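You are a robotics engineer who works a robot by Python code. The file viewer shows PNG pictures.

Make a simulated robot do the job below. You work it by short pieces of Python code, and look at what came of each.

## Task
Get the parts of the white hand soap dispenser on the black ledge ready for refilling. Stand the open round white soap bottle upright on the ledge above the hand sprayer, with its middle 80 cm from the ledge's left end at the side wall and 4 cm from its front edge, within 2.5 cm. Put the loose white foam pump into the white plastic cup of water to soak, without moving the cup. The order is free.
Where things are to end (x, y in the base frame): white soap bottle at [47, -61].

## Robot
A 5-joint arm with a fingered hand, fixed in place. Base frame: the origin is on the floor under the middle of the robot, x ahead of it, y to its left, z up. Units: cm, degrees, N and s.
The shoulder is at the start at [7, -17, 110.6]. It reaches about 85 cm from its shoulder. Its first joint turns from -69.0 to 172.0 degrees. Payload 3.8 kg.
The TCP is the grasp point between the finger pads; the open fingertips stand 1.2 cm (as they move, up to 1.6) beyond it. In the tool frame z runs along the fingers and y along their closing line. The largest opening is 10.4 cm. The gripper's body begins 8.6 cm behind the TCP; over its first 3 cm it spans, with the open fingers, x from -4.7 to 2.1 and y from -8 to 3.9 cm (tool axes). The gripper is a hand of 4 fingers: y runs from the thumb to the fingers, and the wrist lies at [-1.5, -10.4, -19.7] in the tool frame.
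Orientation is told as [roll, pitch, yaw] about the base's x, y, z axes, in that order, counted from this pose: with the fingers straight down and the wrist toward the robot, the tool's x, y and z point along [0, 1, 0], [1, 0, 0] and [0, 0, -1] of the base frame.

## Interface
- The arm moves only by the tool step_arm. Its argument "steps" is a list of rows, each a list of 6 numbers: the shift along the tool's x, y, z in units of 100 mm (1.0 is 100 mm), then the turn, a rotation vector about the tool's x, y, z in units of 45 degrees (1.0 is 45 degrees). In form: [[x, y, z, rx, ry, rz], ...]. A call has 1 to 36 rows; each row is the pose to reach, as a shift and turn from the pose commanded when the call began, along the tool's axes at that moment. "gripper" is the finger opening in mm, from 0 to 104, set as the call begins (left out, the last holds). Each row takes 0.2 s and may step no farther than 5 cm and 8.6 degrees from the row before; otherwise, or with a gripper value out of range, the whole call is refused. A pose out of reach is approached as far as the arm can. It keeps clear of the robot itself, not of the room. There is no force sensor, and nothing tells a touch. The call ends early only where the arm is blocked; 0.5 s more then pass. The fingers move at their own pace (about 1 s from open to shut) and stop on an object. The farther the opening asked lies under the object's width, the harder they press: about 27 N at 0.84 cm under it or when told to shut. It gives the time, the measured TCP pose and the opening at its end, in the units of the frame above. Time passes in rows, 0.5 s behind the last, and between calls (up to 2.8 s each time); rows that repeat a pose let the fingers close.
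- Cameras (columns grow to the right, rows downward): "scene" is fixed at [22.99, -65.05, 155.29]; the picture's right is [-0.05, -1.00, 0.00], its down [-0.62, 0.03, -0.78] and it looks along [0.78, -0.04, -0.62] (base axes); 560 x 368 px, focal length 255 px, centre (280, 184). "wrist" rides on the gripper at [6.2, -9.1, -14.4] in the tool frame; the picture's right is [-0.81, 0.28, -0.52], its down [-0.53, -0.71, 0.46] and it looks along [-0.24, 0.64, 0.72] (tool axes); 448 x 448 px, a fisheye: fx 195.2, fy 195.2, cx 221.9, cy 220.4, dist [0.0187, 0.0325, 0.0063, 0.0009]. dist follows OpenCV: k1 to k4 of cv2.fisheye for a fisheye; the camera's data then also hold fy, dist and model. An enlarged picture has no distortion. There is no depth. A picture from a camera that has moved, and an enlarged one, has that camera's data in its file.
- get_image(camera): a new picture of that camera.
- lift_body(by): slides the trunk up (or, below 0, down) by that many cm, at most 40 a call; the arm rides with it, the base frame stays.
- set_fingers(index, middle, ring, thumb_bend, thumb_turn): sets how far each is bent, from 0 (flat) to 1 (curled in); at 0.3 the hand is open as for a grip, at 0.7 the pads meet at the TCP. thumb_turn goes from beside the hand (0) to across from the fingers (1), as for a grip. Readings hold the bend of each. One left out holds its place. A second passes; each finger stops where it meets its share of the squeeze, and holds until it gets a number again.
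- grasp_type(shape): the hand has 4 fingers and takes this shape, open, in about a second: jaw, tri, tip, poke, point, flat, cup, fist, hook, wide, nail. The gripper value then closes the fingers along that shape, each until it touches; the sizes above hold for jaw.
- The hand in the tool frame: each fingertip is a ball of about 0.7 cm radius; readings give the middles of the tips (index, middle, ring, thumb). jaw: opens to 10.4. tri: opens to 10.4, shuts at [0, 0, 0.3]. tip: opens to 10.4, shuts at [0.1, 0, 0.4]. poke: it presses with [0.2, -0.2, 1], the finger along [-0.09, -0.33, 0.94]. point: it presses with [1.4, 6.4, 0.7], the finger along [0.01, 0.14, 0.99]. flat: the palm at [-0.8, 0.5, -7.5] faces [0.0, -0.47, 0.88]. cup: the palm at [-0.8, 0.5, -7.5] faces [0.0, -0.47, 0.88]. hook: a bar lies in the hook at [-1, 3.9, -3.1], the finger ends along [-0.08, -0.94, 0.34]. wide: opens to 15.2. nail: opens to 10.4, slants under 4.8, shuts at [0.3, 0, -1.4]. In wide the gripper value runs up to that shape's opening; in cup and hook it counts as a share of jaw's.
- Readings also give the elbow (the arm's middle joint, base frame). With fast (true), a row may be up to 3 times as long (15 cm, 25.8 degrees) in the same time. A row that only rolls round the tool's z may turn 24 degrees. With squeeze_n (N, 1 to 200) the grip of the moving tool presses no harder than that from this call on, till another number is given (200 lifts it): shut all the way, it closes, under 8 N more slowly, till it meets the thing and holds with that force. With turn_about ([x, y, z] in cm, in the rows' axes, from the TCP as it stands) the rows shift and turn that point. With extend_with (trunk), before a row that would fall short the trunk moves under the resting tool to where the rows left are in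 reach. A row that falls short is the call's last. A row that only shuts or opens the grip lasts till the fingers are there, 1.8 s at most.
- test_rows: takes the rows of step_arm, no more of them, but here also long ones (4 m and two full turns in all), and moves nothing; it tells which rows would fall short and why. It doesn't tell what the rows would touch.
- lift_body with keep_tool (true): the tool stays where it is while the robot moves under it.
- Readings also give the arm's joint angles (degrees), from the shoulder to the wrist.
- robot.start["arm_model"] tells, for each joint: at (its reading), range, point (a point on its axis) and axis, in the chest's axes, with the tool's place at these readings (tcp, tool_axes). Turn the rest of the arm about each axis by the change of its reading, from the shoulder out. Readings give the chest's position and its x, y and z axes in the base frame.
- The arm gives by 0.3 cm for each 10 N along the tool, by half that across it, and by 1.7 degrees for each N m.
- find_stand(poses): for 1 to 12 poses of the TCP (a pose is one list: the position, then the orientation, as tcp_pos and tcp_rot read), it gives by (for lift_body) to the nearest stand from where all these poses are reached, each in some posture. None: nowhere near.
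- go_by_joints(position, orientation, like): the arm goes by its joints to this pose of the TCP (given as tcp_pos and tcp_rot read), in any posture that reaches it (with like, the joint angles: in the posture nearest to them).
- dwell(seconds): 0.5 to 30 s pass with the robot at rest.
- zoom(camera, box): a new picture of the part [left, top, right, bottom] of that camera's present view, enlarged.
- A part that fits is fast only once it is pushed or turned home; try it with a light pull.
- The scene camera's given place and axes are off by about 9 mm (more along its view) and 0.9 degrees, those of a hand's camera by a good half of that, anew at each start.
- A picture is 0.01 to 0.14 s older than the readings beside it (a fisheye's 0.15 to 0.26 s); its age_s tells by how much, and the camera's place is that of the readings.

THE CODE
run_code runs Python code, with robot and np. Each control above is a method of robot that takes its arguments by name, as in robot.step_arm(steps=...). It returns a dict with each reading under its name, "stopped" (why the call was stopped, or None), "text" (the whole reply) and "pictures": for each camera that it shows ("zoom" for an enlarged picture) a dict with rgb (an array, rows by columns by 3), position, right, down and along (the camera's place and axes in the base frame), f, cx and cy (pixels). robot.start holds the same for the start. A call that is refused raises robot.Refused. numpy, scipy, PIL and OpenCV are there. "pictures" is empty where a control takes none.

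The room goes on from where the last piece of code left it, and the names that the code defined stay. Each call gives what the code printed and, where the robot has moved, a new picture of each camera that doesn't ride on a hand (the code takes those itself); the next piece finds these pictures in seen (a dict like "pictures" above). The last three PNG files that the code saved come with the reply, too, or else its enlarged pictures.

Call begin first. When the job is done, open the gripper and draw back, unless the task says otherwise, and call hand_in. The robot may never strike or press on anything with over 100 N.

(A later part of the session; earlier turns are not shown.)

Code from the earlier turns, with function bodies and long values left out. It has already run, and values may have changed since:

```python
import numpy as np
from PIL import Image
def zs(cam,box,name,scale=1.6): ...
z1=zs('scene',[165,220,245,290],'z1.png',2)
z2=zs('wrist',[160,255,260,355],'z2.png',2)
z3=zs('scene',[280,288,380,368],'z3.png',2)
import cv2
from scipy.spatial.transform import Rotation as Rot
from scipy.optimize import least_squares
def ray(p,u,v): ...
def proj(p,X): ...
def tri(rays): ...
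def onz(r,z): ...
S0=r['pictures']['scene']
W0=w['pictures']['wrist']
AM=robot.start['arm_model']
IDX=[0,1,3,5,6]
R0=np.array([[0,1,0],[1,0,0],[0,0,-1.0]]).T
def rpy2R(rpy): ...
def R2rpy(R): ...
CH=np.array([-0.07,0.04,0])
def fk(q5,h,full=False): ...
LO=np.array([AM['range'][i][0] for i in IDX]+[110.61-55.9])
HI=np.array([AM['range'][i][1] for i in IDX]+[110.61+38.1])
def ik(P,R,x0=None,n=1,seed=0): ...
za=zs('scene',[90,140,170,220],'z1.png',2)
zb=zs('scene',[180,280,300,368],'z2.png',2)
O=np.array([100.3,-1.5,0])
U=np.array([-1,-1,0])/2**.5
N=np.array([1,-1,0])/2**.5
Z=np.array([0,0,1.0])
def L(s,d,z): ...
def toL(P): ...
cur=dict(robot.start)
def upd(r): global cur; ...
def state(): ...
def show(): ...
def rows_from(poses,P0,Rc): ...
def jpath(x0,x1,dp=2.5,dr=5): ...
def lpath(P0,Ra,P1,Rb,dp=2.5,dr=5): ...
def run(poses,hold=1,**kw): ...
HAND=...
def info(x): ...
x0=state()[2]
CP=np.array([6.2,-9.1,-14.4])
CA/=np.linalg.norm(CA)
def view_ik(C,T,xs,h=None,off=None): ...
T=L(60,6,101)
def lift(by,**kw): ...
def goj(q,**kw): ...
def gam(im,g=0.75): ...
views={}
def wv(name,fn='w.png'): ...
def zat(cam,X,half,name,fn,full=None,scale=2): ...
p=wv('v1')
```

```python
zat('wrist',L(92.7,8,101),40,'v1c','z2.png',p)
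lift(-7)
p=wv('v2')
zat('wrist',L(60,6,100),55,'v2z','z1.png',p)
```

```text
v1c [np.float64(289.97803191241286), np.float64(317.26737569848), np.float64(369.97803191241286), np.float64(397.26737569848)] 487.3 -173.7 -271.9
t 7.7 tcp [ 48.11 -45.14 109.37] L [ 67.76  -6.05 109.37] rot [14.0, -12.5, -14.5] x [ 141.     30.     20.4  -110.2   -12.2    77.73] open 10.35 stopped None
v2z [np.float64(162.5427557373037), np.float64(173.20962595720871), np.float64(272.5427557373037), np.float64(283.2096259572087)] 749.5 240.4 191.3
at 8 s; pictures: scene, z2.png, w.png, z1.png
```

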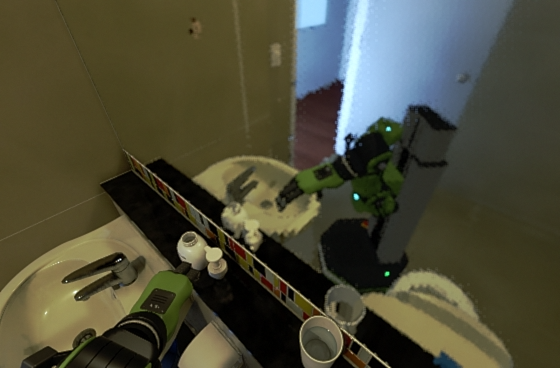

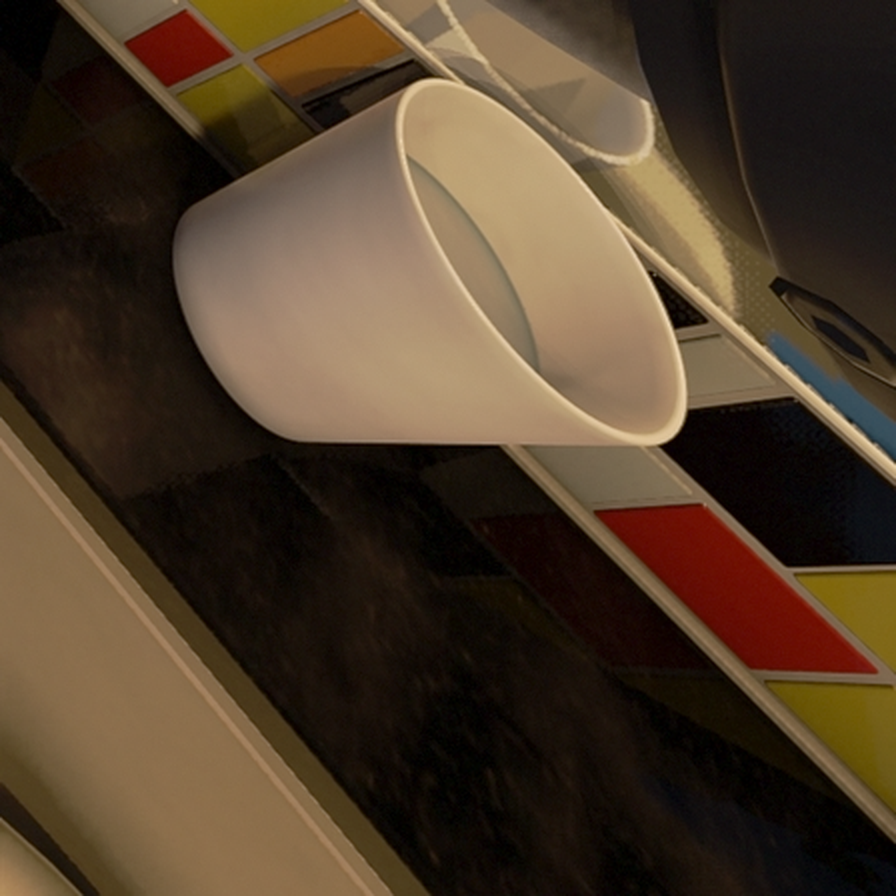

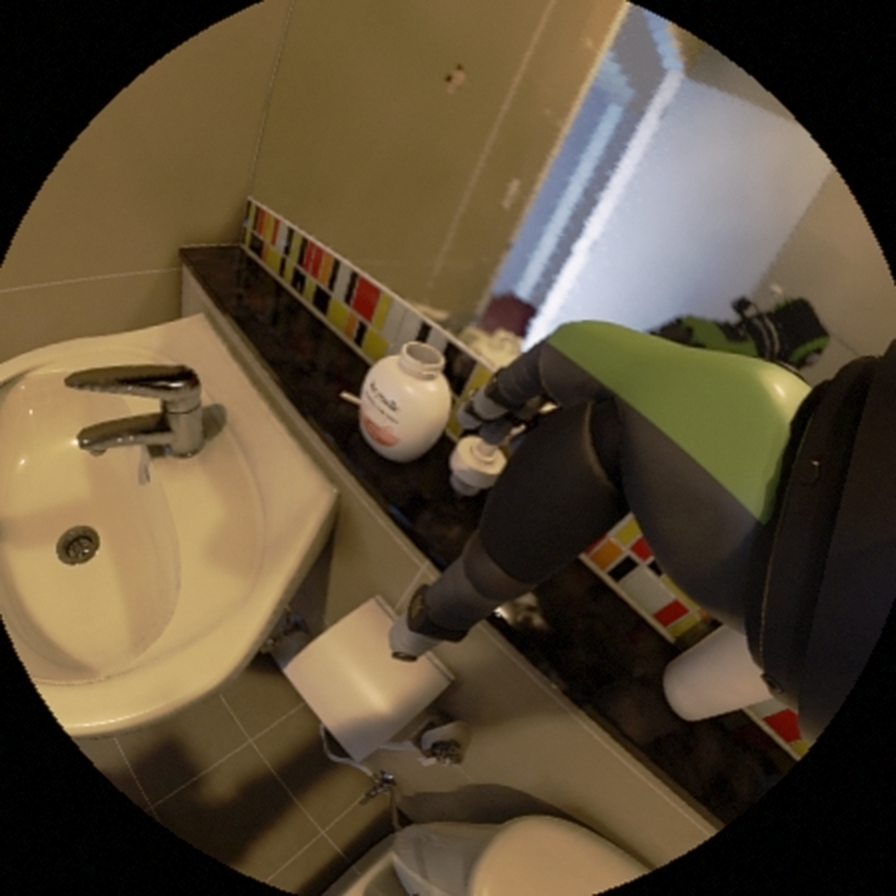

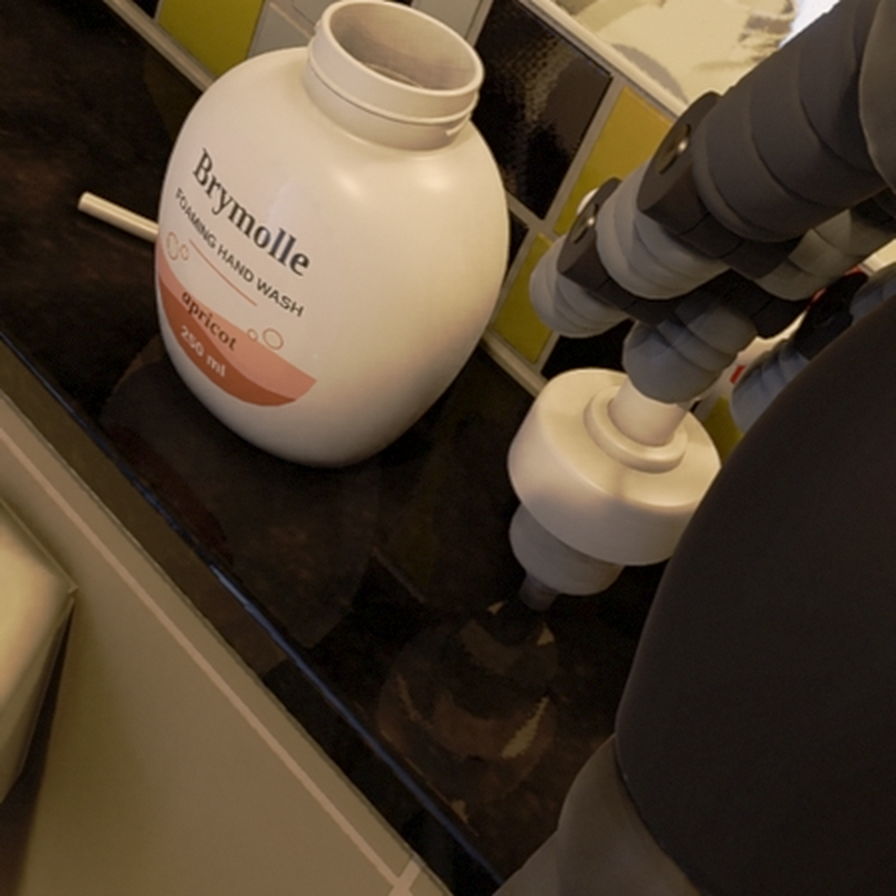

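```python
def RR(psi,th=0,ph=0):
    return Rot.from_euler('z',psi,degrees=True).as_matrix()@R0@Rot.from_euler('x',ph,degrees=True).as_matrix()@Rot.from_euler('y',th,degrees=True).as_matrix()
# fast fk
AX=[np.array(AM['axis'][i])/np.linalg.norm(AM['axis'][i]) for i in IDX];PT=[np.array(AM['point'][i]) for i in IDX];AT=[AM['at'][i] for i in IDX]
KK=[np.array([[0,-a[2],a[1]],[a[2],0,-a[0]],[-a[1],a[0],0]]) for a in AX];K2=[k@k for k in KK]
TA=Rot.from_matrix(np.array(AM['tool_axes']).T).as_matrix();TC=np.array(AM['tcp']);I3=np.eye(3)
def fk(q5,h,full=False,jac=False):
    R=I3;t=np.zeros(3);pts=[];axs=[];off=CH+np.array([0,0,h])
    for j in range(5):
        pts.append(R@PT[j]+t+off);axs.append(R@AX[j])
        a=np.radians(q5[j]-AT[j]);Ri=I3+np.sin(a)*KK[j]+(1-np.cos(a))*K2[j]
        t=R@(PT[j]-Ri@PT[j])+t;R=R@Ri
    P=R@TC+t+off;Rt=R@TA
    if jac:
        J=np.zeros((6,6));A=np.array(axs)
        J[:3,:5]=np.cross(A,P-np.array(pts)).T*np.pi/180;J[3:,:5]=A.T*np.pi/180*30;J[2,5]=1
        return P,Rt,J
    return (P,Rt,pts) if full else (P,Rt)
def ik1(P,R,x,it=40):
    x=np.array(x,float)
    for i in range(it):
        p,r,J=fk(x[:5],x[5],jac=True)
        e=np.r_[P-p,cv2.Rodrigues(R@r.T)[0].ravel()*30]
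        if np.linalg.norm(e)<0.01:break
        dx=np.linalg.solve(J.T@J+1e-4*np.eye(6)*(1+e@e*0.1),J.T@e)
        dx*=min(1,25/np.abs(dx).max());x=np.clip(x+dx,LO,HI)
    return x,np.linalg.norm(e)
SEEDS=[[120,30,30,-100,0,90],[60,35,70,-90,30,115],[30,30,60,-60,60,140],[60,60,100,-90,80,95],[90,60,50,-60,60,100],[20,60,80,-30,110,120]]
def iks(P,R):
    out=[]
    for s in SEEDS:
        x,e=ik1(P,R,s)
        if e<0.05 and not any(np.abs(x-y).max()<2 for y in out): out.append(x)
    return out
import time;t0=time.time()
for name,P in [('pump',L(64,7,105.5)),('cup',L(92.7,8,107.5))]:
    print(name)
    for psi in [-15,-30,-45,-60,-75,-90,-105,-120,-135]:
        for th in [-15,0,15,30,45,60]:
            s=iks(P,RR(psi,th))
            if s: print(psi,th,[np.round(a).astype(int).tolist() for a in s])
print(time.time()-t0)
```

```text
pump
-15 -15 [[89, 33, 57, -106, -23, 101]]
-15 0 [[112, 33, 24, -98, -20, 95]]
-15 15 [[-48, 129, 63, 31, 150, 123]]
-30 -15 [[67, 35, 71, -104, -4, 113]]
-30 0 [[95, 34, 48, -106, -5, 99]]
-30 15 [[119, 35, 16, -94, -1, 92]]
-30 30 [[-42, 124, 68, 25, 165, 121]]
-45 0 [[77, 36, 65, -108, 12, 107]]
-45 15 [[102, 35, 44, -105, 14, 94]]
-45 30 [[124, 35, 17, -92, 18, 87]]
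-60 0 [[54, 36, 73, -101, 35, 123], [37, 32, 63, -77, 46, 142]]
-60 15 [[83, 36, 64, -110, 30, 102]]
-60 30 [[104, 35, 49, -105, 33, 89]]
-60 45 [[123, 34, 28, -93, 38, 80]]
-75 15 [[62, 38, 78, -108, 51, 114], [30, 32, 62, -66, 70, 148]]
-75 30 [[83, 37, 72, -110, 50, 98]]
-75 45 [[98, 35, 63, -105, 53, 86]]
-75 60 [[112, 33, 52, -95, 58, 76], [8, 38, 67, -18, 112, 147]]
-90 30 [[55, 40, 88, -107, 74, 113], [27, 37, 83, -80, 92, 137]]
-90 45 [[70, 40, 88, -108, 74, 99], [17, 41, 89, -67, 108, 137]]
-90 60 [[80, 39, 86, -102, 78, 89], [12, 48, 99, -62, 124, 129]]
cup
-15 -15 [[110, 57, 34, -99, -51, 100], [-62, 106, 58, 10, 110, 143]]
-15 0 [[121, 61, 11, -91, -49, 107], [-56, 104, 44, 36, 117, 137]]
-30 -15 [[98, 58, 45, -101, -35, 102]]
-30 0 [[112, 59, 27, -97, -33, 103], [-62, 105, 52, 20, 131, 141]]
-30 15 [[126, 64, 3, -85, -32, 109], [-53, 102, 40, 43, 135, 134]]
-45 -15 [[86, 60, 54, -102, -18, 105]]
-45 0 [[102, 59, 40, -100, -17, 103]]
-45 15 [[117, 60, 24, -95, -14, 102], [-57, 101, 51, 22, 146, 140]]
-45 30 [[132, 64, 6, -87, -12, 104], [-45, 96, 43, 38, 147, 134]]
-45 45 [[-35, 93, 34, 55, 153, 127]]
-60 -15 [[73, 61, 58, -103, 0, 110]]
-60 0 [[90, 60, 49, -102, 0, 105]]
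-60 15 [[106, 60, 39, -100, 1, 100], [-65, 105, 57, 7, 164, 143]]
-60 30 [[122, 60, 28, -96, 5, 96], [-48, 93, 56, 16, 156, 140]]
-60 45 [[137, 61, 15, -89, 9, 93], [-34, 83, 50, 27, 152, 138]]
-60 60 [[151, 63, 2, -81, 13, 91], [-21, 76, 41, 39, 151, 136]]
-75 -15 [[60, 61, 59, -102, 20, 117]]
-75 0 [[78, 62, 56, -104, 17, 108]]
-75 15 [[95, 61, 51, -103, 18, 101]]
-75 30 [[109, 60, 44, -101, 20, 95]]
-75 45 [[124, 58, 36, -96, 24, 89], [-33, 78, 60, 3, 155, 143]]
-75 60 [[137, 56, 27, -88, 29, 82], [-12, 62, 42, 21, 141, 146]]
-90 -15 [[46, 57, 52, -96, 43, 130], [39, 52, 41, -81, 50, 142]]
-90 0 [[67, 62, 59, -106, 36, 113]]
-90 15 [[82, 63, 59, -106, 35, 104]]
-90 30 [[96, 61, 57, -104, 37, 96]]
-90 45 [[108, 59, 54, -100, 40, 89], [-39, 82, 71, -19, 170, 143]]
-90 60 [[119, 56, 49, -93, 44, 81]]
-105 0 [[56, 61, 57, -106, 55, 120]]
-105 15 [[69, 64, 64, -109, 54, 108]]
-105 30 [[81, 64, 67, -107, 55, 100]]
-105 45 [[91, 62, 68, -103, 58, 92]]
-105 60 [[99, 60, 68, -96, 62, 85]]
-120 0 [[44, 54, 44, -94, 79, 137]]
-120 15 [[58, 63, 65, -111, 73, 115]]
-120 30 [[66, 66, 73, -110, 75, 105]]
-120 45 [[72, 66, 78, -106, 79, 97]]
-120 60 [[77, 66, 81, -100, 84, 90]]
-135 15 [[47, 60, 61, -109, 94, 124], [33, 49, 39, -80, 109, 147]]
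-135 30 [[51, 65, 74, -113, 96, 113]]
-135 45 [[53, 69, 83, -110, 102, 105], [3, 56, 71, -75, 147, 145]]
-135 60 [[52, 72, 89, -105, 110, 98], [-9, 67, 86, -79, 168, 136]]
9.527110576629639
at 8 s; pictures: none, as the robot has not moved
```

```python
lift(14)
def grip(mm,n=3,**kw):
    r=upd(robot.step_arm(steps=[[0]*6]*n,gripper=float(mm),**kw));print('open',cur['opening'],'bend',cur['bend'],'tips',cur['fingertips'],cur['stopped']);return r
ims=[]
for sh in ['tip','tri','jaw']:
    upd(robot.grasp_type(shape=sh));print(sh,cur['opening'],cur['bend'],cur['fingertips'])
    for mm in [60,40]:
        grip(mm)
        z=robot.zoom(camera='scene',box=[60,150,240,290])['pictures']['zoom'];ims.append(gam(z['rgb']))
Image.fromarray(np.vstack([np.hstack(ims[i:i+2]) for i in (0,2,4)])).save('h.png')
```

```text
t 9.8 tcp [ 48.1  -45.3  123.19] L [ 67.88  -5.94 123.19] rot [14.1, -12.5, -14.5] x [ 141.1    30.     20.2  -110.1   -12.2    91.56] open 10.35 stopped None
tip 10.35 [0.31, 0.9, 0.92, 0.3, 0.97] [[0.07, 5.77, 0.34], [-0.88, -0.25, -4.15], [-2.45, -0.71, -5.06], [-0.03, -5.9, 0.17]]
open 5.87 bend [0.47, 0.93, 0.95, 0.48, 1.0] tips [[0.0, 3.72, 0.41], [-0.88, -0.41, -4.66], [-2.55, -0.73, -5.47], [0.01, -3.72, 0.26]] None
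open 3.98 bend [0.54, 0.93, 0.95, 0.55, 1.0] tips [[0.04, 2.74, 0.41], [-0.88, -0.41, -4.66], [-2.55, -0.73, -5.47], [-0.05, -2.86, 0.31]] None
tri 9.4 [0.32, 0.35, 0.95, 0.34, 0.98] [[0.86, 5.87, 0.37], [-0.92, 5.15, 0.53], [-2.55, -0.73, -5.47], [0.03, -5.92, 0.24]]
open 5.93 bend [0.47, 0.47, 0.95, 0.47, 1.0] tips [[0.86, 3.75, 0.38], [-0.85, 3.66, 0.33], [-2.55, -0.73, -5.47], [-0.03, -3.76, 0.34]] None
open 4.04 bend [0.54, 0.55, 0.95, 0.54, 1.0] tips [[0.85, 2.7, 0.4], [-0.93, 2.76, 0.39], [-2.62, -0.75, -5.58], [0.02, -2.77, 0.29]] None
jaw 9.46 [0.31, 0.31, 0.35, 0.35, 0.98] [[0.59, 5.74, 0.33], [-1.04, 5.81, 0.48], [-2.72, 5.28, 0.22], [-0.01, -5.9, 0.19]]
open 5.87 bend [0.47, 0.47, 0.47, 0.48, 1.0] tips [[0.6, 3.66, 0.4], [-1.09, 3.74, 0.39], [-2.67, 3.74, -0.04], [0.04, -3.78, 0.39]] None
open 4.02 bend [0.55, 0.55, 0.54, 0.54, 1.0] tips [[0.62, 2.71, 0.41], [-1.09, 2.65, 0.42], [-2.63, 2.83, 0.05], [-0.06, -2.78, 0.25]] None
at 22 s; pictures: scene, h.png
```

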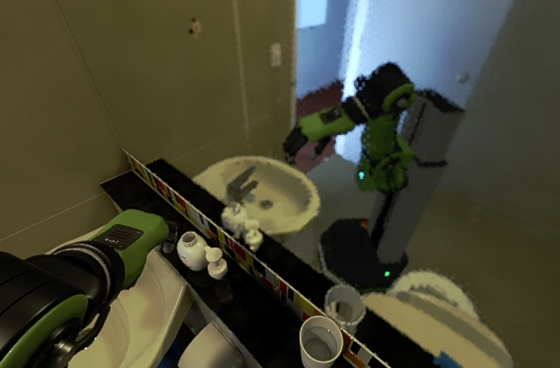

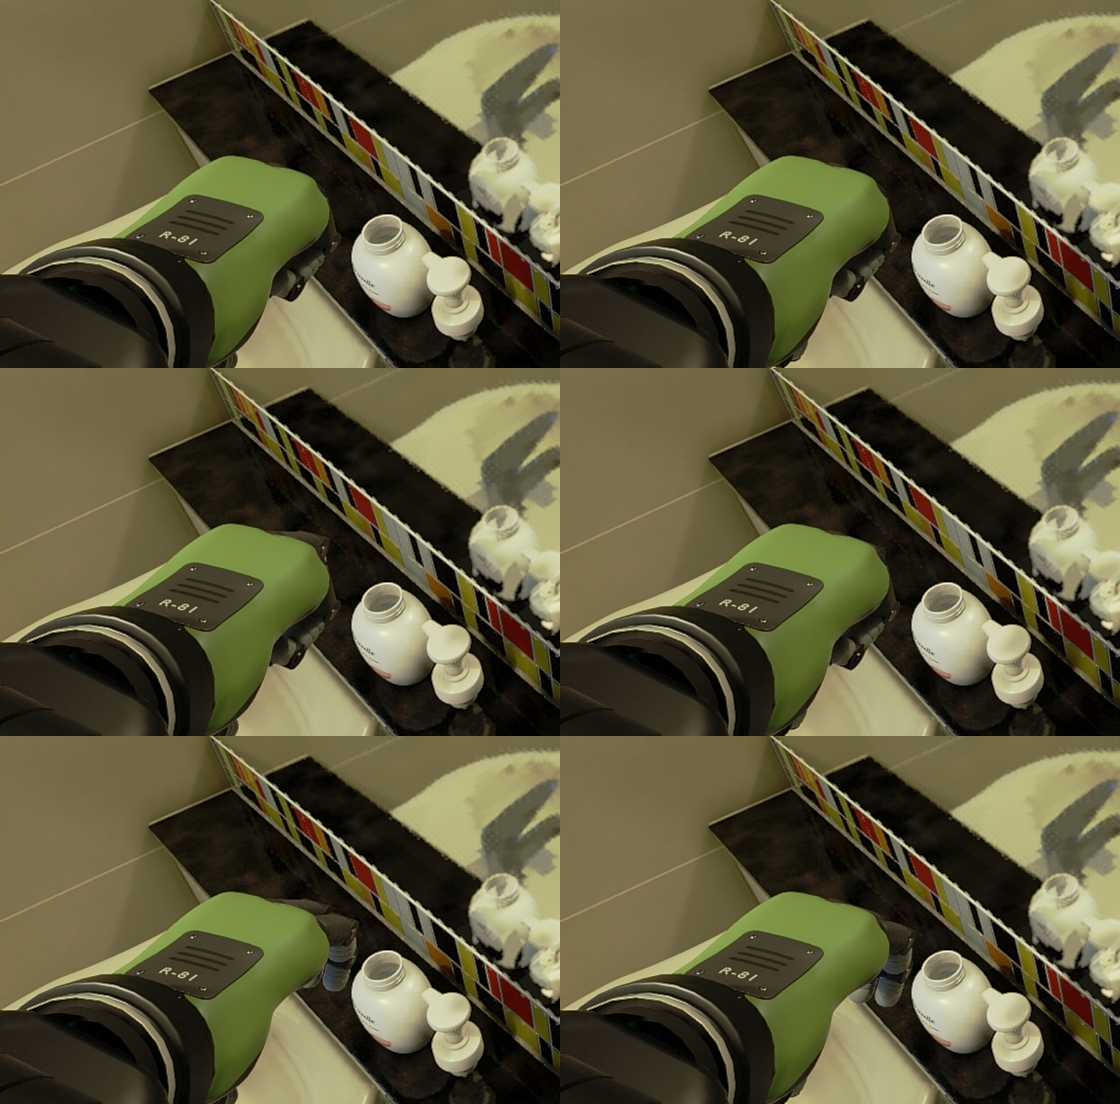

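```python
upd(robot.grasp_type(shape='tri'));grip(55)
def goto(P,R,seed=None,order='auto',**kw):
    x=state()[2]
    x1,e=ik1(P,R,x if seed is None else seed)
    assert e<0.1,(x1,e)
    dh=x1[5]-x[5]
    print('target',x1,'dh',round(dh,1))
    if dh>0.3: lift(dh)
    goj(x1,**kw)
    dh=x1[5]-state()[2][5]
    if dh<-0.3: lift(dh)
def chk(P,R,seed=None):
    x=state()[2];x1,e=ik1(P,R,x if seed is None else seed);print('target',x1,e)
    h=max(x[5],x1[5])
    for k in np.linspace(0,1,5):
        xx=x+(x1-x)*k;xx[5]=h;i=info(xx);print(i['L'],i['handmaxd'],i['handminz'],i['wrist'])
    print(info(x1))
PA,RA=L(55,-3,124),RR(-15,-12)
chk(PA,RA)
```

```text
open 5.47 bend [0.49, 0.49, 0.95, 0.5, 1.0] tips [[0.9, 3.39, 0.34], [-0.86, 3.4, 0.33], [-2.57, -0.67, -5.52], [0.04, -3.6, 0.27]] None
target [  75.64   23.85   84.26 -115.    -10.21  122.87] 5.110766249970194
[ 67.87  -6.08 154.58] 2.4 152.9 [ 80.49 -15.19 170.66]
[ 63.7   -2.03 149.39] 6.3 147.9 [ 73.7  -12.47 166.47]
[ 59.69   0.35 142.65] 8.4 141.3 [ 67.23 -11.11 160.33]
[ 56.27   0.81 134.63] 8.6 133.4 [ 61.78 -11.39 152.56]
[ 53.92  -0.78 125.8 ] 6.8 124.7 [ 57.96 -13.48 143.78]
{'L': array([ 53.92,  -0.78, 125.8 ]), 'rpy': array([-13.17,  -7.7 , -14.14]), 'handmaxd': np.float64(6.8), 'handminz': np.float64(124.7), 'elbow': array([ 64.83, -23.64, 118.05]), 'wrist': array([ 57.96, -13.48, 143.78]), 'cam': array([ 51.41, -14.75, 137.08])}
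at 25 s; pictures: scene
```

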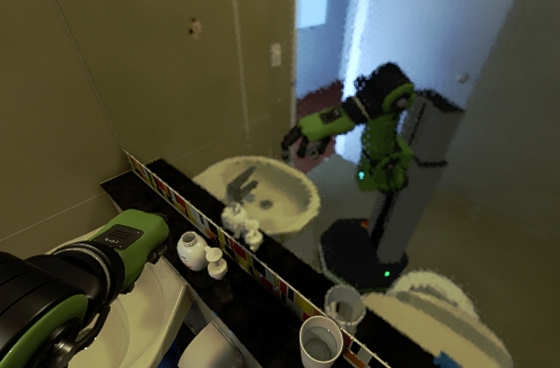

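```python
SC=S0['position']
def f(x):
    p,r=fk(x[:5],x[5]);d=SC-p;d/=np.linalg.norm(d)
    return np.r_[(p-L(58,-2,128))*0.7,(-r[:,0]-d)*30,(x-x0)*0.02]
s=least_squares(f,x0,bounds=(LO+4,HI-4));xs=s.x
p,r_=fk(xs[:5],xs[5]);d=SC-p;d/=np.linalg.norm(d);print(xs,info(xs),np.degrees(np.arccos(-r_[:,0]@d)),proj(S0,p))
chk(p,r_,xs)
```

```text
[117.71  17.17  53.89 -39.88 -55.76  71.53] {'L': array([ 58.06,  -2.1 , 127.99]), 'rpy': array([-109.52,  -54.75,   58.22]), 'handmaxd': np.float64(-1.0), 'handminz': np.float64(114.4), 'elbow': array([ 64.67, -28.73,  89.25]), 'wrist': array([ 64.19, -20.28, 116.47]), 'cam': array([ 57.34, -14.08, 114.41])} 0.1650806850847166 [[129.52 185.7 ]]
target [117.71  17.17  53.89 -39.88 -55.76  71.53] 0.0
[ 67.87  -6.08 123.27] 2.4 121.6 [ 80.49 -15.19 139.35]
[ 64.77  -0.61 128.43] 5.5 124.7 [ 76.34 -16.17 139.6 ]
[ 62.07   2.19 135.01] 6.3 129.9 [ 72.13 -17.35 139.19]
[ 59.74   1.71 141.96] 3.1 134.2 [ 68.03 -18.72 138.15]
[ 58.06  -2.1  148.03] -1.0 134.4 [ 64.19 -20.28 136.5 ]
{'L': array([ 58.06,  -2.1 , 127.99]), 'rpy': array([-109.52,  -54.75,   58.22]), 'handmaxd': np.float64(-1.0), 'handminz': np.float64(114.4), 'elbow': array([ 64.67, -28.73,  89.25]), 'wrist': array([ 64.19, -20.28, 116.47]), 'cam': array([ 57.34, -14.08, 114.41])}
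at 25 s; pictures: none, as the robot has not moved
```

```python
x1=np.array([112,21,34,-108,-20,108.]);print(info(x1))
P1,R1=fk(x1[:5],x1[5]);chk(P1,R1,x1)
goto(P1,R1,x1)
P,R,x=state()
zh=zat('scene',P+R@[0,0,-4],42,'hand55','z1.png',S0)
p=wv('v3')
zat('wrist',L(58,6,100),50,'v3z','z2.png',p)
```

```text
{'L': array([ 53.11,  -0.44, 124.1 ]), 'rpy': array([-4.38, -0.15, -3.61]), 'handmaxd': np.float64(8.0), 'handminz': np.float64(123.8), 'elbow': array([ 65.52, -26.55, 122.64]), 'wrist': array([ 60.04,  -8.32, 143.86]), 'cam': array([ 53.69, -12.11, 137.96])}
target [ 112.   21.   34. -108.  -20.  108.] 0.0
[ 67.87  -6.08 139.71] 2.4 138.1 [ 80.49 -15.19 155.79]
[ 63.99  -4.19 136.63] 4.3 135.3 [ 75.13 -13.13 153.86]
[ 60.2   -2.58 132.99] 5.9 132.0 [ 69.87 -11.26 151.2 ]
[ 56.55  -1.31 128.8 ] 7.2 128.2 [ 64.82  -9.63 147.85]
[ 53.11  -0.44 124.1 ] 8.0 123.8 [ 60.04  -8.32 143.86]
{'L': array([ 53.11,  -0.44, 124.1 ]), 'rpy': array([-4.38, -0.15, -3.61]), 'handmaxd': np.float64(8.0), 'handminz': np.float64(123.8), 'elbow': array([ 65.52, -26.55, 122.64]), 'wrist': array([ 60.04,  -8.32, 143.86]), 'cam': array([ 53.69, -12.11, 137.96])}
target [ 112.   21.   34. -108.  -20.  108.] dh 16.4
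t 27.5 tcp [ 48.13 -45.32 139.55] L [ 67.88  -5.9  139.55] rot [14.1, -12.5, -14.5] x [ 141.1    30.     20.2  -110.1   -12.2   107.97] open 5.46 stopped None
t 30.0 tcp [ 62.53 -38.84 124.24] L [ 53.11  -0.3  124.24] rot [-4.4, -0.3, -3.6] x [ 111.9    20.9    34.4  -108.1   -19.9   107.97] open 5.46 stopped None
hand55 [np.float64(61.75935825846489), np.float64(126.71809554196494), np.float64(189.58544521498663), np.float64(210.71809554196494)] 1116.3 953.8 249.6
v3z [np.float64(137.32064339830174), np.float64(250.84410063669532), np.float64(237.32064339830174), np.float64(350.8441006366953)] 669.4 373.8 -106.2
at 30 s; pictures: scene, z1.png, w.png, z2.png
```

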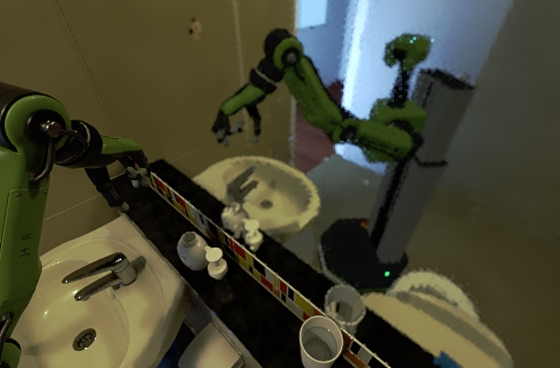

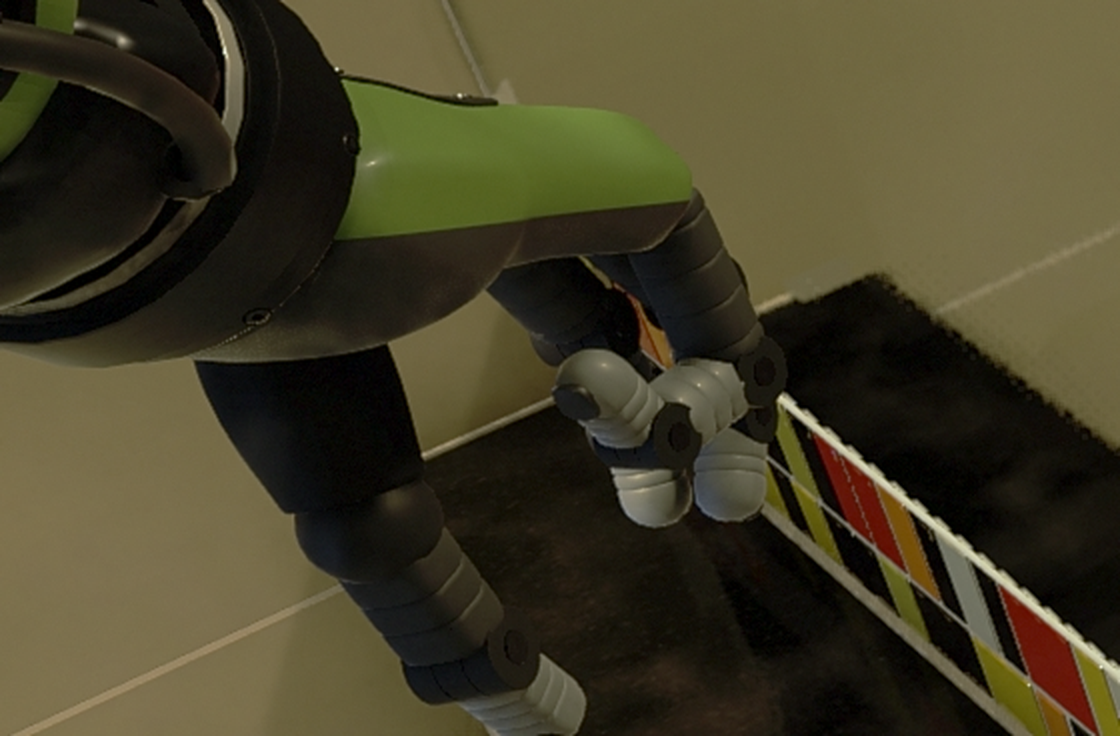

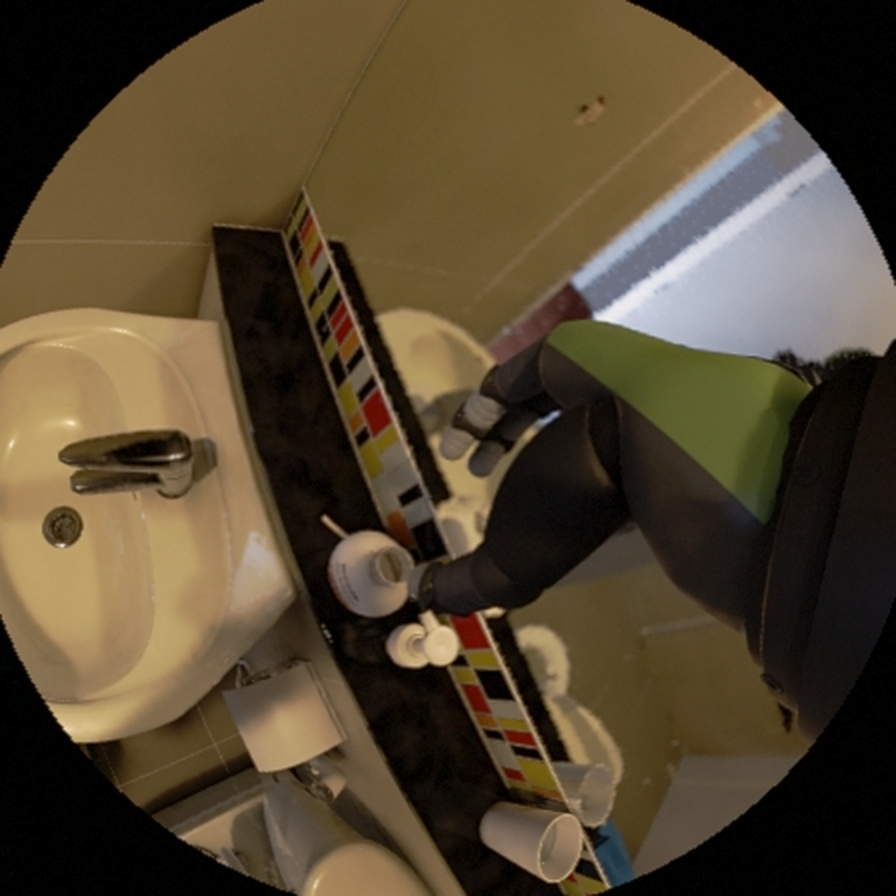

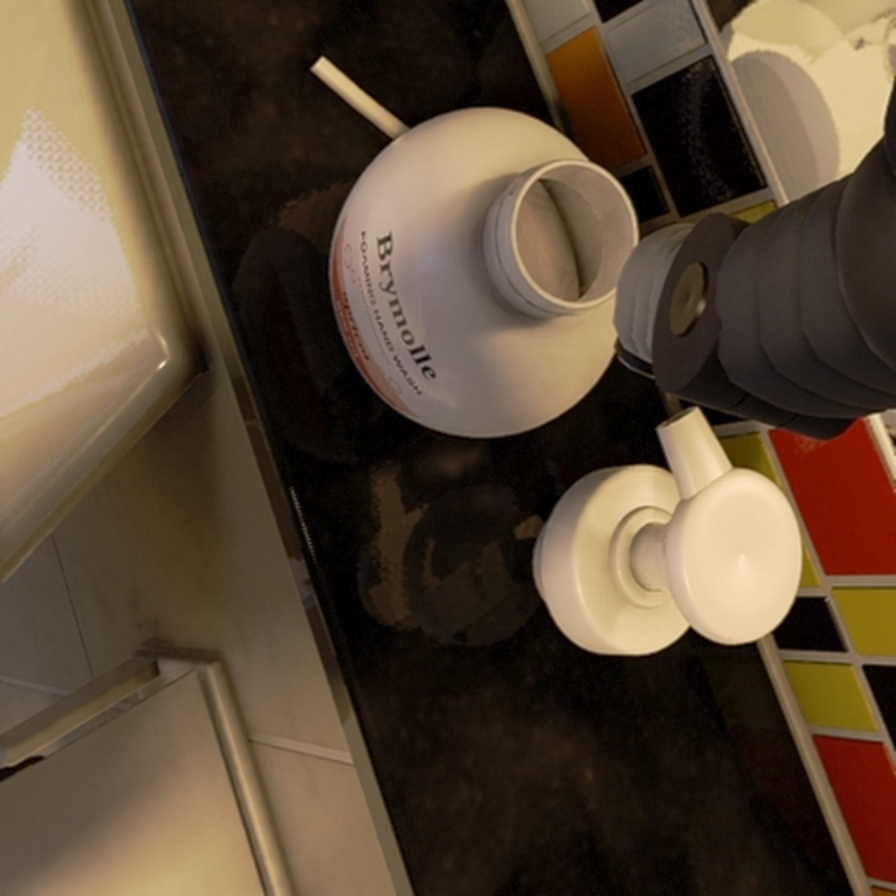

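```python
def intool(p,u,v,xt):
    P,R,_=state();o,d=ray(p,u,v);o=R.T@(o-P);d=R.T@d;return o+d*(xt-o[0])/d[0]
print('mid tip',intool(zh,728/2,487/2,-0.86),'idx tip',intool(zh,652/2,495/2,0.9),'ring tip',intool(zh,590/2,388/2,-2.57))
print('mid DIP',intool(zh,757/2,422/2,-1.9),'ring PIP',intool(zh,762/2,370/2,-4.1),'ring DIP',intool(zh,678/2,435/2,-3.5),'thumb IP',intool(zh,512/2,650/2,-1.0))
zi=zat('wrist',state()[0]+state()[1]@[0.9,3.5,-3],45,'idx','z1.png',p)
PA,RA=L(64,1,118),RR(-60,22)
chk(PA,RA,[83,36,64,-110,30,102])
```

```text
mid tip [-0.86  1.85  0.8 ] idx tip [0.9  1.72 0.83] ring tip [-2.57 -2.64 -5.18]
mid DIP [-1.9   2.38 -0.6 ] ring PIP [-4.1   0.26 -3.43] ring DIP [-3.5  -2.23 -3.64] thumb IP [-1.   -6.12 -1.5 ]
idx [np.float64(200.70060298151031), np.float64(164.0054820927647), np.float64(290.7006029815103), np.float64(254.0054820927647)] 914.5 101.3 282.1
target [  92.14   34.93   72.82 -115.     32.06  105.32] 4.802159791484306
[ 53.03  -0.5  124.17] 7.9 123.9 [ 59.99  -8.45 143.9 ]
[ 55.61   1.06 123.56] 9.7 123.0 [ 62.89  -8.17 142.61]
[ 58.3    2.2  123.07] 10.3 122.3 [ 65.56  -8.61 141.27]
[ 61.02   2.87 122.75] 9.8 121.8 [ 67.89  -9.73 139.91]
[ 63.68   3.04 122.63] 9.7 121.7 [ 69.8  -11.48 138.52]
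{'L': array([ 63.68,   3.04, 119.98]), 'rpy': array([ 25.15,  -6.67, -60.34]), 'handmaxd': np.float64(9.7), 'handminz': np.float64(119.0), 'elbow': array([ 71.07, -21.81, 109.33]), 'wrist': array([ 69.8 , -11.48, 135.87]), 'cam': array([ 61.3 ,  -7.57, 134.48])}
at 30 s; pictures: z1.png
```

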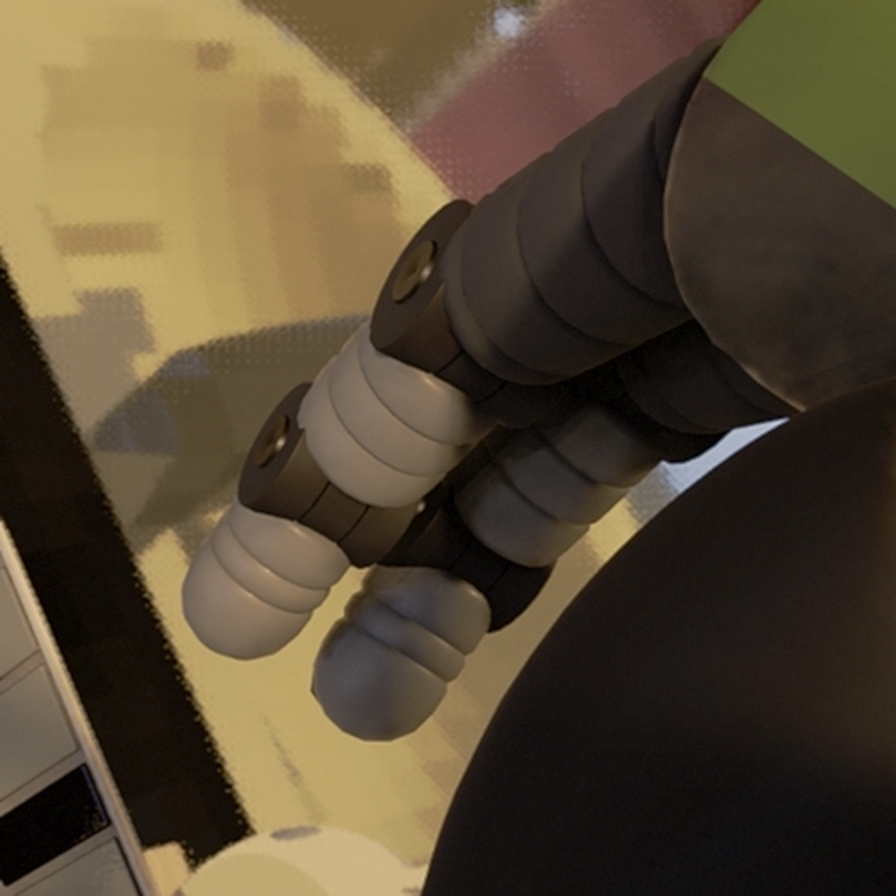

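```python
print('idx tip',intool(zi,243/2,600/2,0.9),'mid tip',intool(zi,380/2,677/2,-0.86),'DIP',intool(zi,272/2,440/2,1.75),'PIP',intool(zi,412/2,270/2,1.9))
print(cur['fingertips'])
TIPOBS=[(zi,state()[0],state()[1],np.array([0.88,3.42,0.35]),(243/2,600/2)),(zi,state()[0],state()[1],np.array([-0.86,3.42,0.35]),(380/2,677/2))]
HAND=np.array([[0.9,4.1,0.3],[-0.9,4.1,0.3],[0,-4.3,0.2],[2.0,5.3,-3.5],[-2,5.3,-3.5],[-4.3,3.2,-4],[2.4,4.2,-8],[-4.7,4.2,-8],[2.1,-8,-10],[-4.7,-8,-10],[-1.5,-10.4,-19.7],[6.2,-9.1,-14.4]])
x1=np.array([95,35,68,-112,35,100.]);print(info(x1))
P1,R1=fk(x1[:5],x1[5]);chk(P1,R1,x1)
```

```text
idx tip [0.9  3.67 0.42] mid tip [-0.86  3.6   0.17] DIP [ 1.75  4.53 -1.03] PIP [ 1.9   4.99 -3.57]
[[0.9, 3.39, 0.34], [-0.86, 3.4, 0.33], [-2.57, -0.67, -5.52], [0.04, -3.6, 0.27]]
{'L': array([ 63.82,   4.27, 115.91]), 'rpy': array([ 28.85,  -5.34, -62.63]), 'handmaxd': np.float64(9.0), 'handminz': np.float64(115.3), 'elbow': array([ 71.27, -21.96, 105.39]), 'wrist': array([ 70.53, -10.39, 131.43]), 'cam': array([ 62.09,  -6.2 , 130.6 ])}
target [  95.   35.   68. -112.   35.  100.] 0.0
[ 53.03  -0.5  124.17] 5.3 123.8 [ 59.99  -8.45 143.9 ]
[ 55.55   1.2  123.81] 6.8 123.4 [ 62.99  -8.04 142.79]
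[ 58.21   2.61 123.62] 8.0 123.0 [ 65.81  -8.24 141.65]
[ 60.99   3.66 123.63] 8.6 123.0 [ 68.35  -9.04 140.52]
[ 63.82   4.27 123.88] 9.0 123.3 [ 70.53 -10.39 139.4 ]
{'L': array([ 63.82,   4.27, 115.91]), 'rpy': array([ 28.85,  -5.34, -62.63]), 'handmaxd': np.float64(9.0), 'handminz': np.float64(115.3), 'elbow': array([ 71.27, -21.96, 105.39]), 'wrist': array([ 70.53, -10.39, 131.43]), 'cam': array([ 62.09,  -6.2 , 130.6 ])}
at 30 s; pictures: none, as the robot has not moved
```

```python
HAND=np.array([[0.9,4.1,0.3],[-0.9,4.1,0.3],[0,-4.3,0.2],[1.8,5.2,-1],[-1.9,5.2,-1],[2.0,5.9,-3.5],[-2.2,5.9,-3.5],[-4.3,3.2,-4],[2.4,4.2,-8],[-4.7,4.2,-8],[2.1,-8,-10],[-4.7,-8,-10],[-1.5,-10.4,-19.7],[6.2,-9.1,-14.4]])
poses={}
goto(P1,R1,x1)
p=wv('v4');poses['v4']=state()
zat('wrist',L(60,6,101),55,'v4z','z2.png',p)
```

```text
target [  95.   35.   68. -112.   35.  100.] dh -8.0
t 33.4 tcp [ 58.21 -49.39 123.81] L [ 63.63   4.1  123.81] rot [28.8, -5.2, -62.7] x [  94.6    35.     69.   -112.7    35.2   107.97] open 5.46 stopped None
t 34.9 tcp [ 58.06 -49.43 115.92] L [ 63.76   4.02 115.92] rot [28.7, -5.2, -62.7] x [  94.5    35.     69.2  -112.9    35.1   100.11] open 5.46 stopped None
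v4z [np.float64(134.20212092498736), np.float64(244.7124756707567), np.float64(244.20212092498736), np.float64(354.7124756707567)] 606.9 354.9 -77.2
at 35 s; pictures: scene, w.png, z2.png
```

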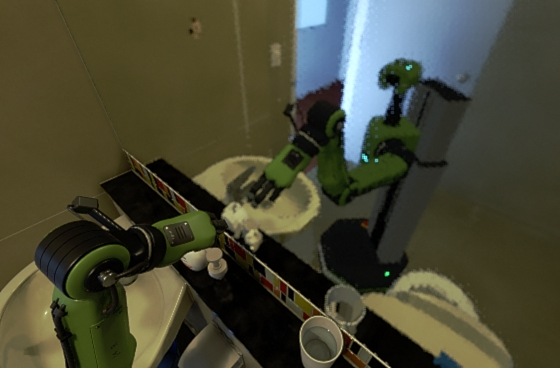

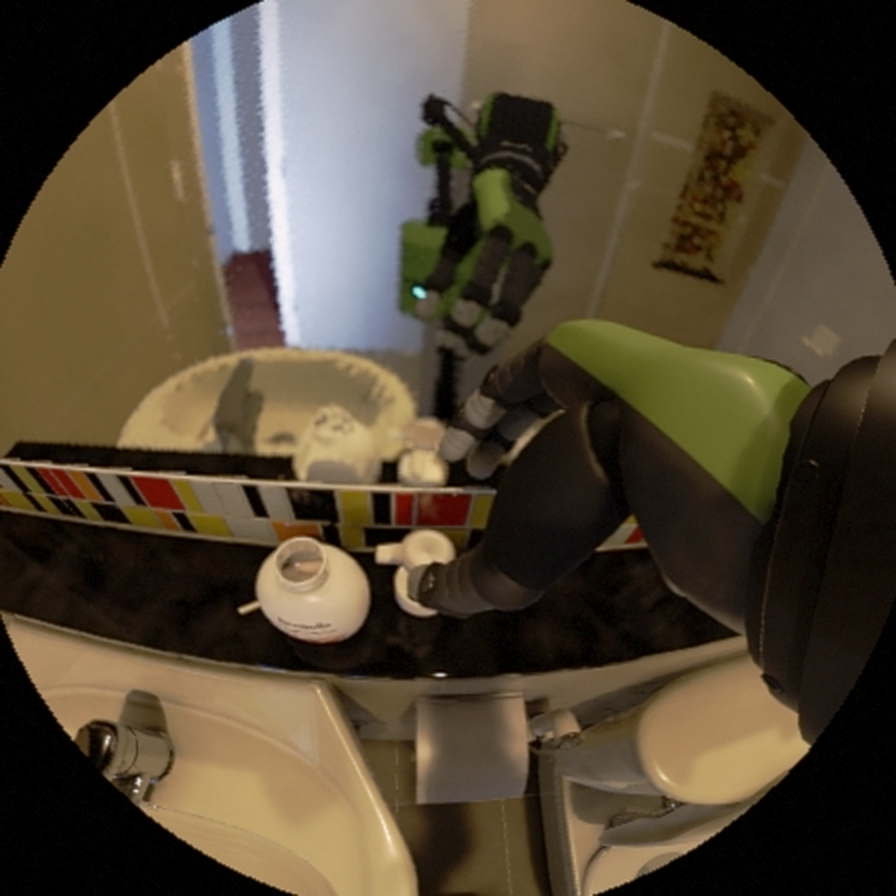

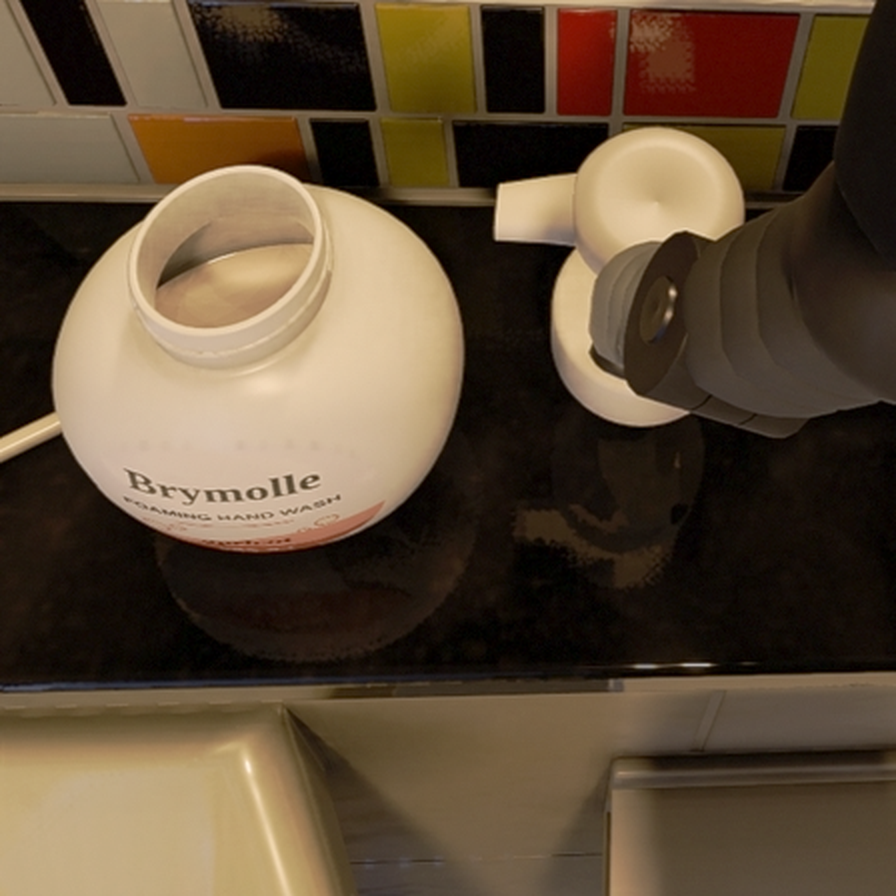

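```python
zat('wrist',L(50,6,97),40,'v4t','z1.png',p)
PA,RA=L(90,3,119),RR(-62,22)
chk(PA,RA,[109,60,44,-101,20,95])
```

```text
v4t [np.float64(95.53357497081825), np.float64(264.2999790919463), np.float64(175.53357497081825), np.float64(344.2999790919463)] 738.8 627.7 -169.8
target [ 110.51   57.15   51.59 -113.87    7.89  104.61] 0.003946154437999936
[ 63.82   3.92 120.4 ] 9.2 119.8 [ 70.45 -10.73 135.96]
[ 70.49   4.65 121.02] 10.0 120.5 [ 76.27  -9.74 137.15]
[ 77.18   4.71 121.04] 10.2 120.6 [ 82.45  -9.22 137.75]
[ 83.75   4.14 120.38] 9.8 119.9 [ 88.86  -9.16 137.64]
[ 90.   3. 119.] 8.8 118.4 [ 95.34  -9.56 136.73]
{'L': array([ 90.,   3., 119.]), 'rpy': array([ 22.,  -0., -62.]), 'handmaxd': np.float64(8.8), 'handminz': np.float64(118.4), 'elbow': array([ 85.62, -23.51, 113.85]), 'wrist': array([ 95.34,  -9.56, 136.73]), 'cam': array([ 87.  ,  -5.6 , 134.67])}
at 35 s; pictures: z1.png
```

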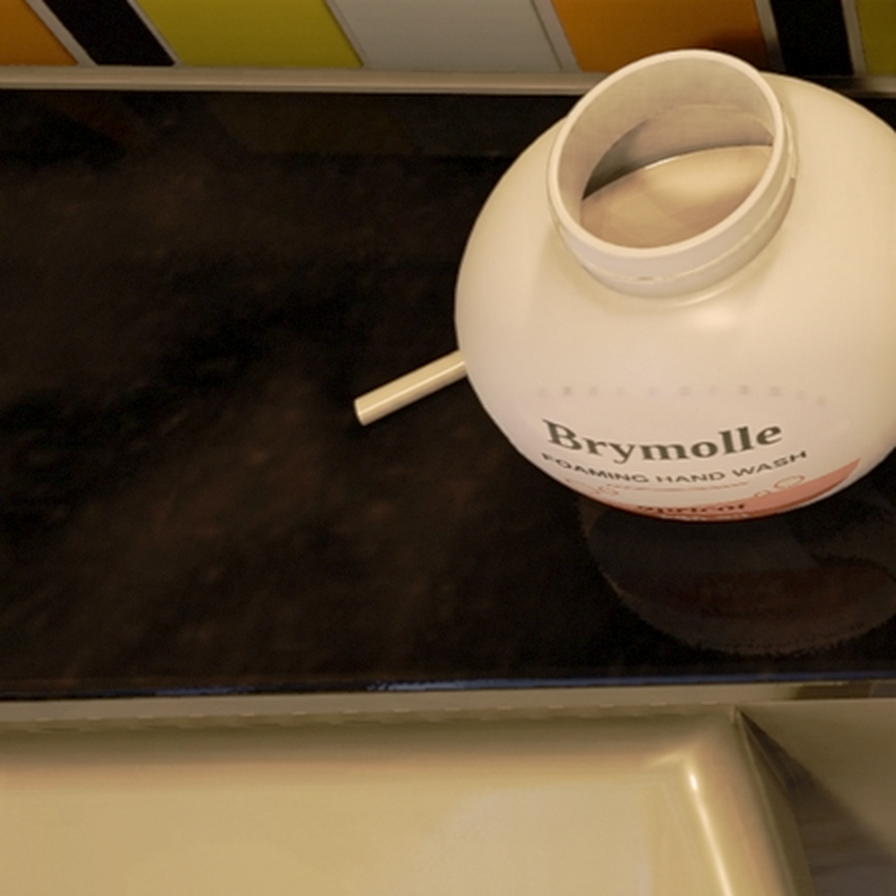

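```python
views.update(s1=z1,w0z=z2,s3=z3,sa=za,sb=zb,S0=S0,W0=W0)
SCN={'s1','s3','sa','sb','S0','hand55'}
obs={
'or_tl':{'v4z':(130,116),'v3z':(597,27),'s1':(561,72),'w0z':(478,119)},
'or_tr':{'v4z':(297,119),'v3z':(644,155),'s1':(662,157),'w0z':(521,234)},
'y_tl':{'v4z':(376,7),'v1z':(648,69),'s1':(691,82),'v2z':(625,87)},
'y_tr':{'v4z':(470,8),'v1z':(708,122),'s1':(752,135)},
'y_bl':{'v4z':(387,112),'v1z':(585,190),'s1':(711,189)},
'r_bl':{'v4z':(625,115),'v3z':(769,429),'s1':(877,333)},
'r_br':{'v4z':(782,117),'v3z':(828,574),'s1':(996,435),'w0z':(673,609)},
'r_tr':{'v4z':(799,14),'s1':(982,325),'w0z':(757,609)},
'r_tl':{'v4z':(631,13),'s1':(857,218),'v1z':(826,230)},
'bk_br':{'v4z':(375,110),'v1z':(574,181),'s1':(704,186),'v2z':(542,219)},
'tube':{'v4t':(360,411),'v3z':(317,64),'v1z':(129,166),'v2z':(84,202),'w0z':(243,148)},
'apex':{'v4z':(657,203),'v3z':(741,564),'w0z':(590,590)},
'corner':{'sa':(287,408),'W0':(257,291),'v1':(179,286),'v2':(180,250),'v3':(213,227)},
'drain':{'S0':(253*2/3,1018*2/3),'W0':(130,549),'v1':(94,570),'v2':(77,545),'v3':(62,526)},
}
def cam_corr(p,c):
    B=np.stack([p['right'],p['down'],p['along']],1)
    q=dict(p);q['position']=np.array(p['position'])+B@c[:3]
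    B2=B@Rot.from_rotvec(np.radians(c[3:6])).as_matrix()
    q['right'],q['down'],q['along']=B2.T
    return q
def pix(uv): return np.array(uv)/2.0
def BA():
    names=list(obs);X0=[tri([ray(views[v],*pix(uv)) for v,uv in obs[n].items()])[0] for n in names]
    def f(a):
        cw,cs=a[:6],a[6:12];X=a[12:].reshape(-1,3);res=[]
        for n,Xi in zip(names,X):
            for v,uv in obs[n].items():
                p=cam_corr(views[v],cs if v in SCN else cw)
                sig=max(0.7,p['f']*0.002)
                res+=list((proj(p,Xi)[0]-pix(uv))/sig)
        for p,P,R,t,uv in TIPOBS:
            res+=list((proj(cam_corr(p,cw),P+R@t)[0]-np.array(uv))/4)
        return np.r_[res,cw[:3]/0.3,cw[3:]/0.35,cs[:3]/0.6,cs[3:]/0.6]
    s=least_squares(f,np.r_[np.zeros(12),np.ravel(X0)],loss='soft_l1')
    print('rms',np.sqrt(np.mean(s.fun**2)),'cw',s.x[:6],'cs',s.x[6:12])
    X=dict(zip(names,s.x[12:].reshape(-1,3)))
    i=0
    for n in names:
        k=2*len(obs[n]);print(n,toL(X[n]),np.abs(s.fun[i:i+k]).max().round(1));i+=k
    return s.x[:6],s.x[6:12],X
CW,CS,XP=BA()
```

```text
rms 0.6597354672139589 cw [ 0.06  0.28  0.3   0.22 -0.34 -0.14] cs [-0.67 -1.89  0.42 -0.48  0.16  0.05]
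or_tl [ 49.77  12.56 101.3 ] 0.3
or_tr [ 54.09  12.65 101.12] 0.8
y_tl [ 56.69  12.6  106.22] 1.2
y_tr [ 58.95  12.65 106.23] 1.3
y_bl [ 56.58  12.56 101.8 ] 1.6
r_bl [ 62.92  12.69 101.7 ] 0.5
r_br [ 67.19  12.75 101.67] 2.0
r_tr [ 67.15  12.88 106.01] 1.2
r_tl [ 62.93  12.68 106.2 ] 0.6
bk_br [ 56.21  12.61 101.74] 0.8
tube [47.6   5.08 97.65] 1.3
apex [ 63.45   6.33 108.07] 1.4
corner [ 0.33  0.44 96.87] 0.8
drain [ 34.83 -26.21  72.55] 0.6
at 35 s; pictures: none, as the robot has not moved
```

```python
goto(L(89,3,119),RR(-60,22),[109,60,44,-101,20,95])
p=wv('v5');poses['v5']=state()
zat('wrist',L(92,7.5,103),48,'v5z','z1.png',p)
zat('wrist',L(62,6,102),40,'v5p','z2.png',p)
```

```text
target [ 111.48   56.09   50.61 -114.02    6.99  104.23] dh 4.1
t 36.0 tcp [ 58.12 -49.65 119.98] L [ 63.87   4.22 119.98] rot [28.7, -5.1, -62.7] x [  94.6    35.     68.8  -112.7    35.1   104.17] open 5.46 stopped None
t 38.9 tcp [ 39.49 -66.35 119.17] L [ 88.86   2.86 119.17] rot [22.0, 0.2, -60.0] x [ 111.3    55.9    51.3  -114.8     7.3   104.16] open 5.46 stopped None
v5z [np.float64(176.83507309472532), np.float64(229.70123047688224), np.float64(272.8350730947253), np.float64(325.70123047688224)] 800.7 209.0 -39.6
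v5p [np.float64(27.59309652759589), np.float64(222.9604292780803), np.float64(107.59309652759589), np.float64(302.9604292780803)] 536.5 797.6 49.9
at 39 s; pictures: scene, w.png, z1.png, z2.png
```

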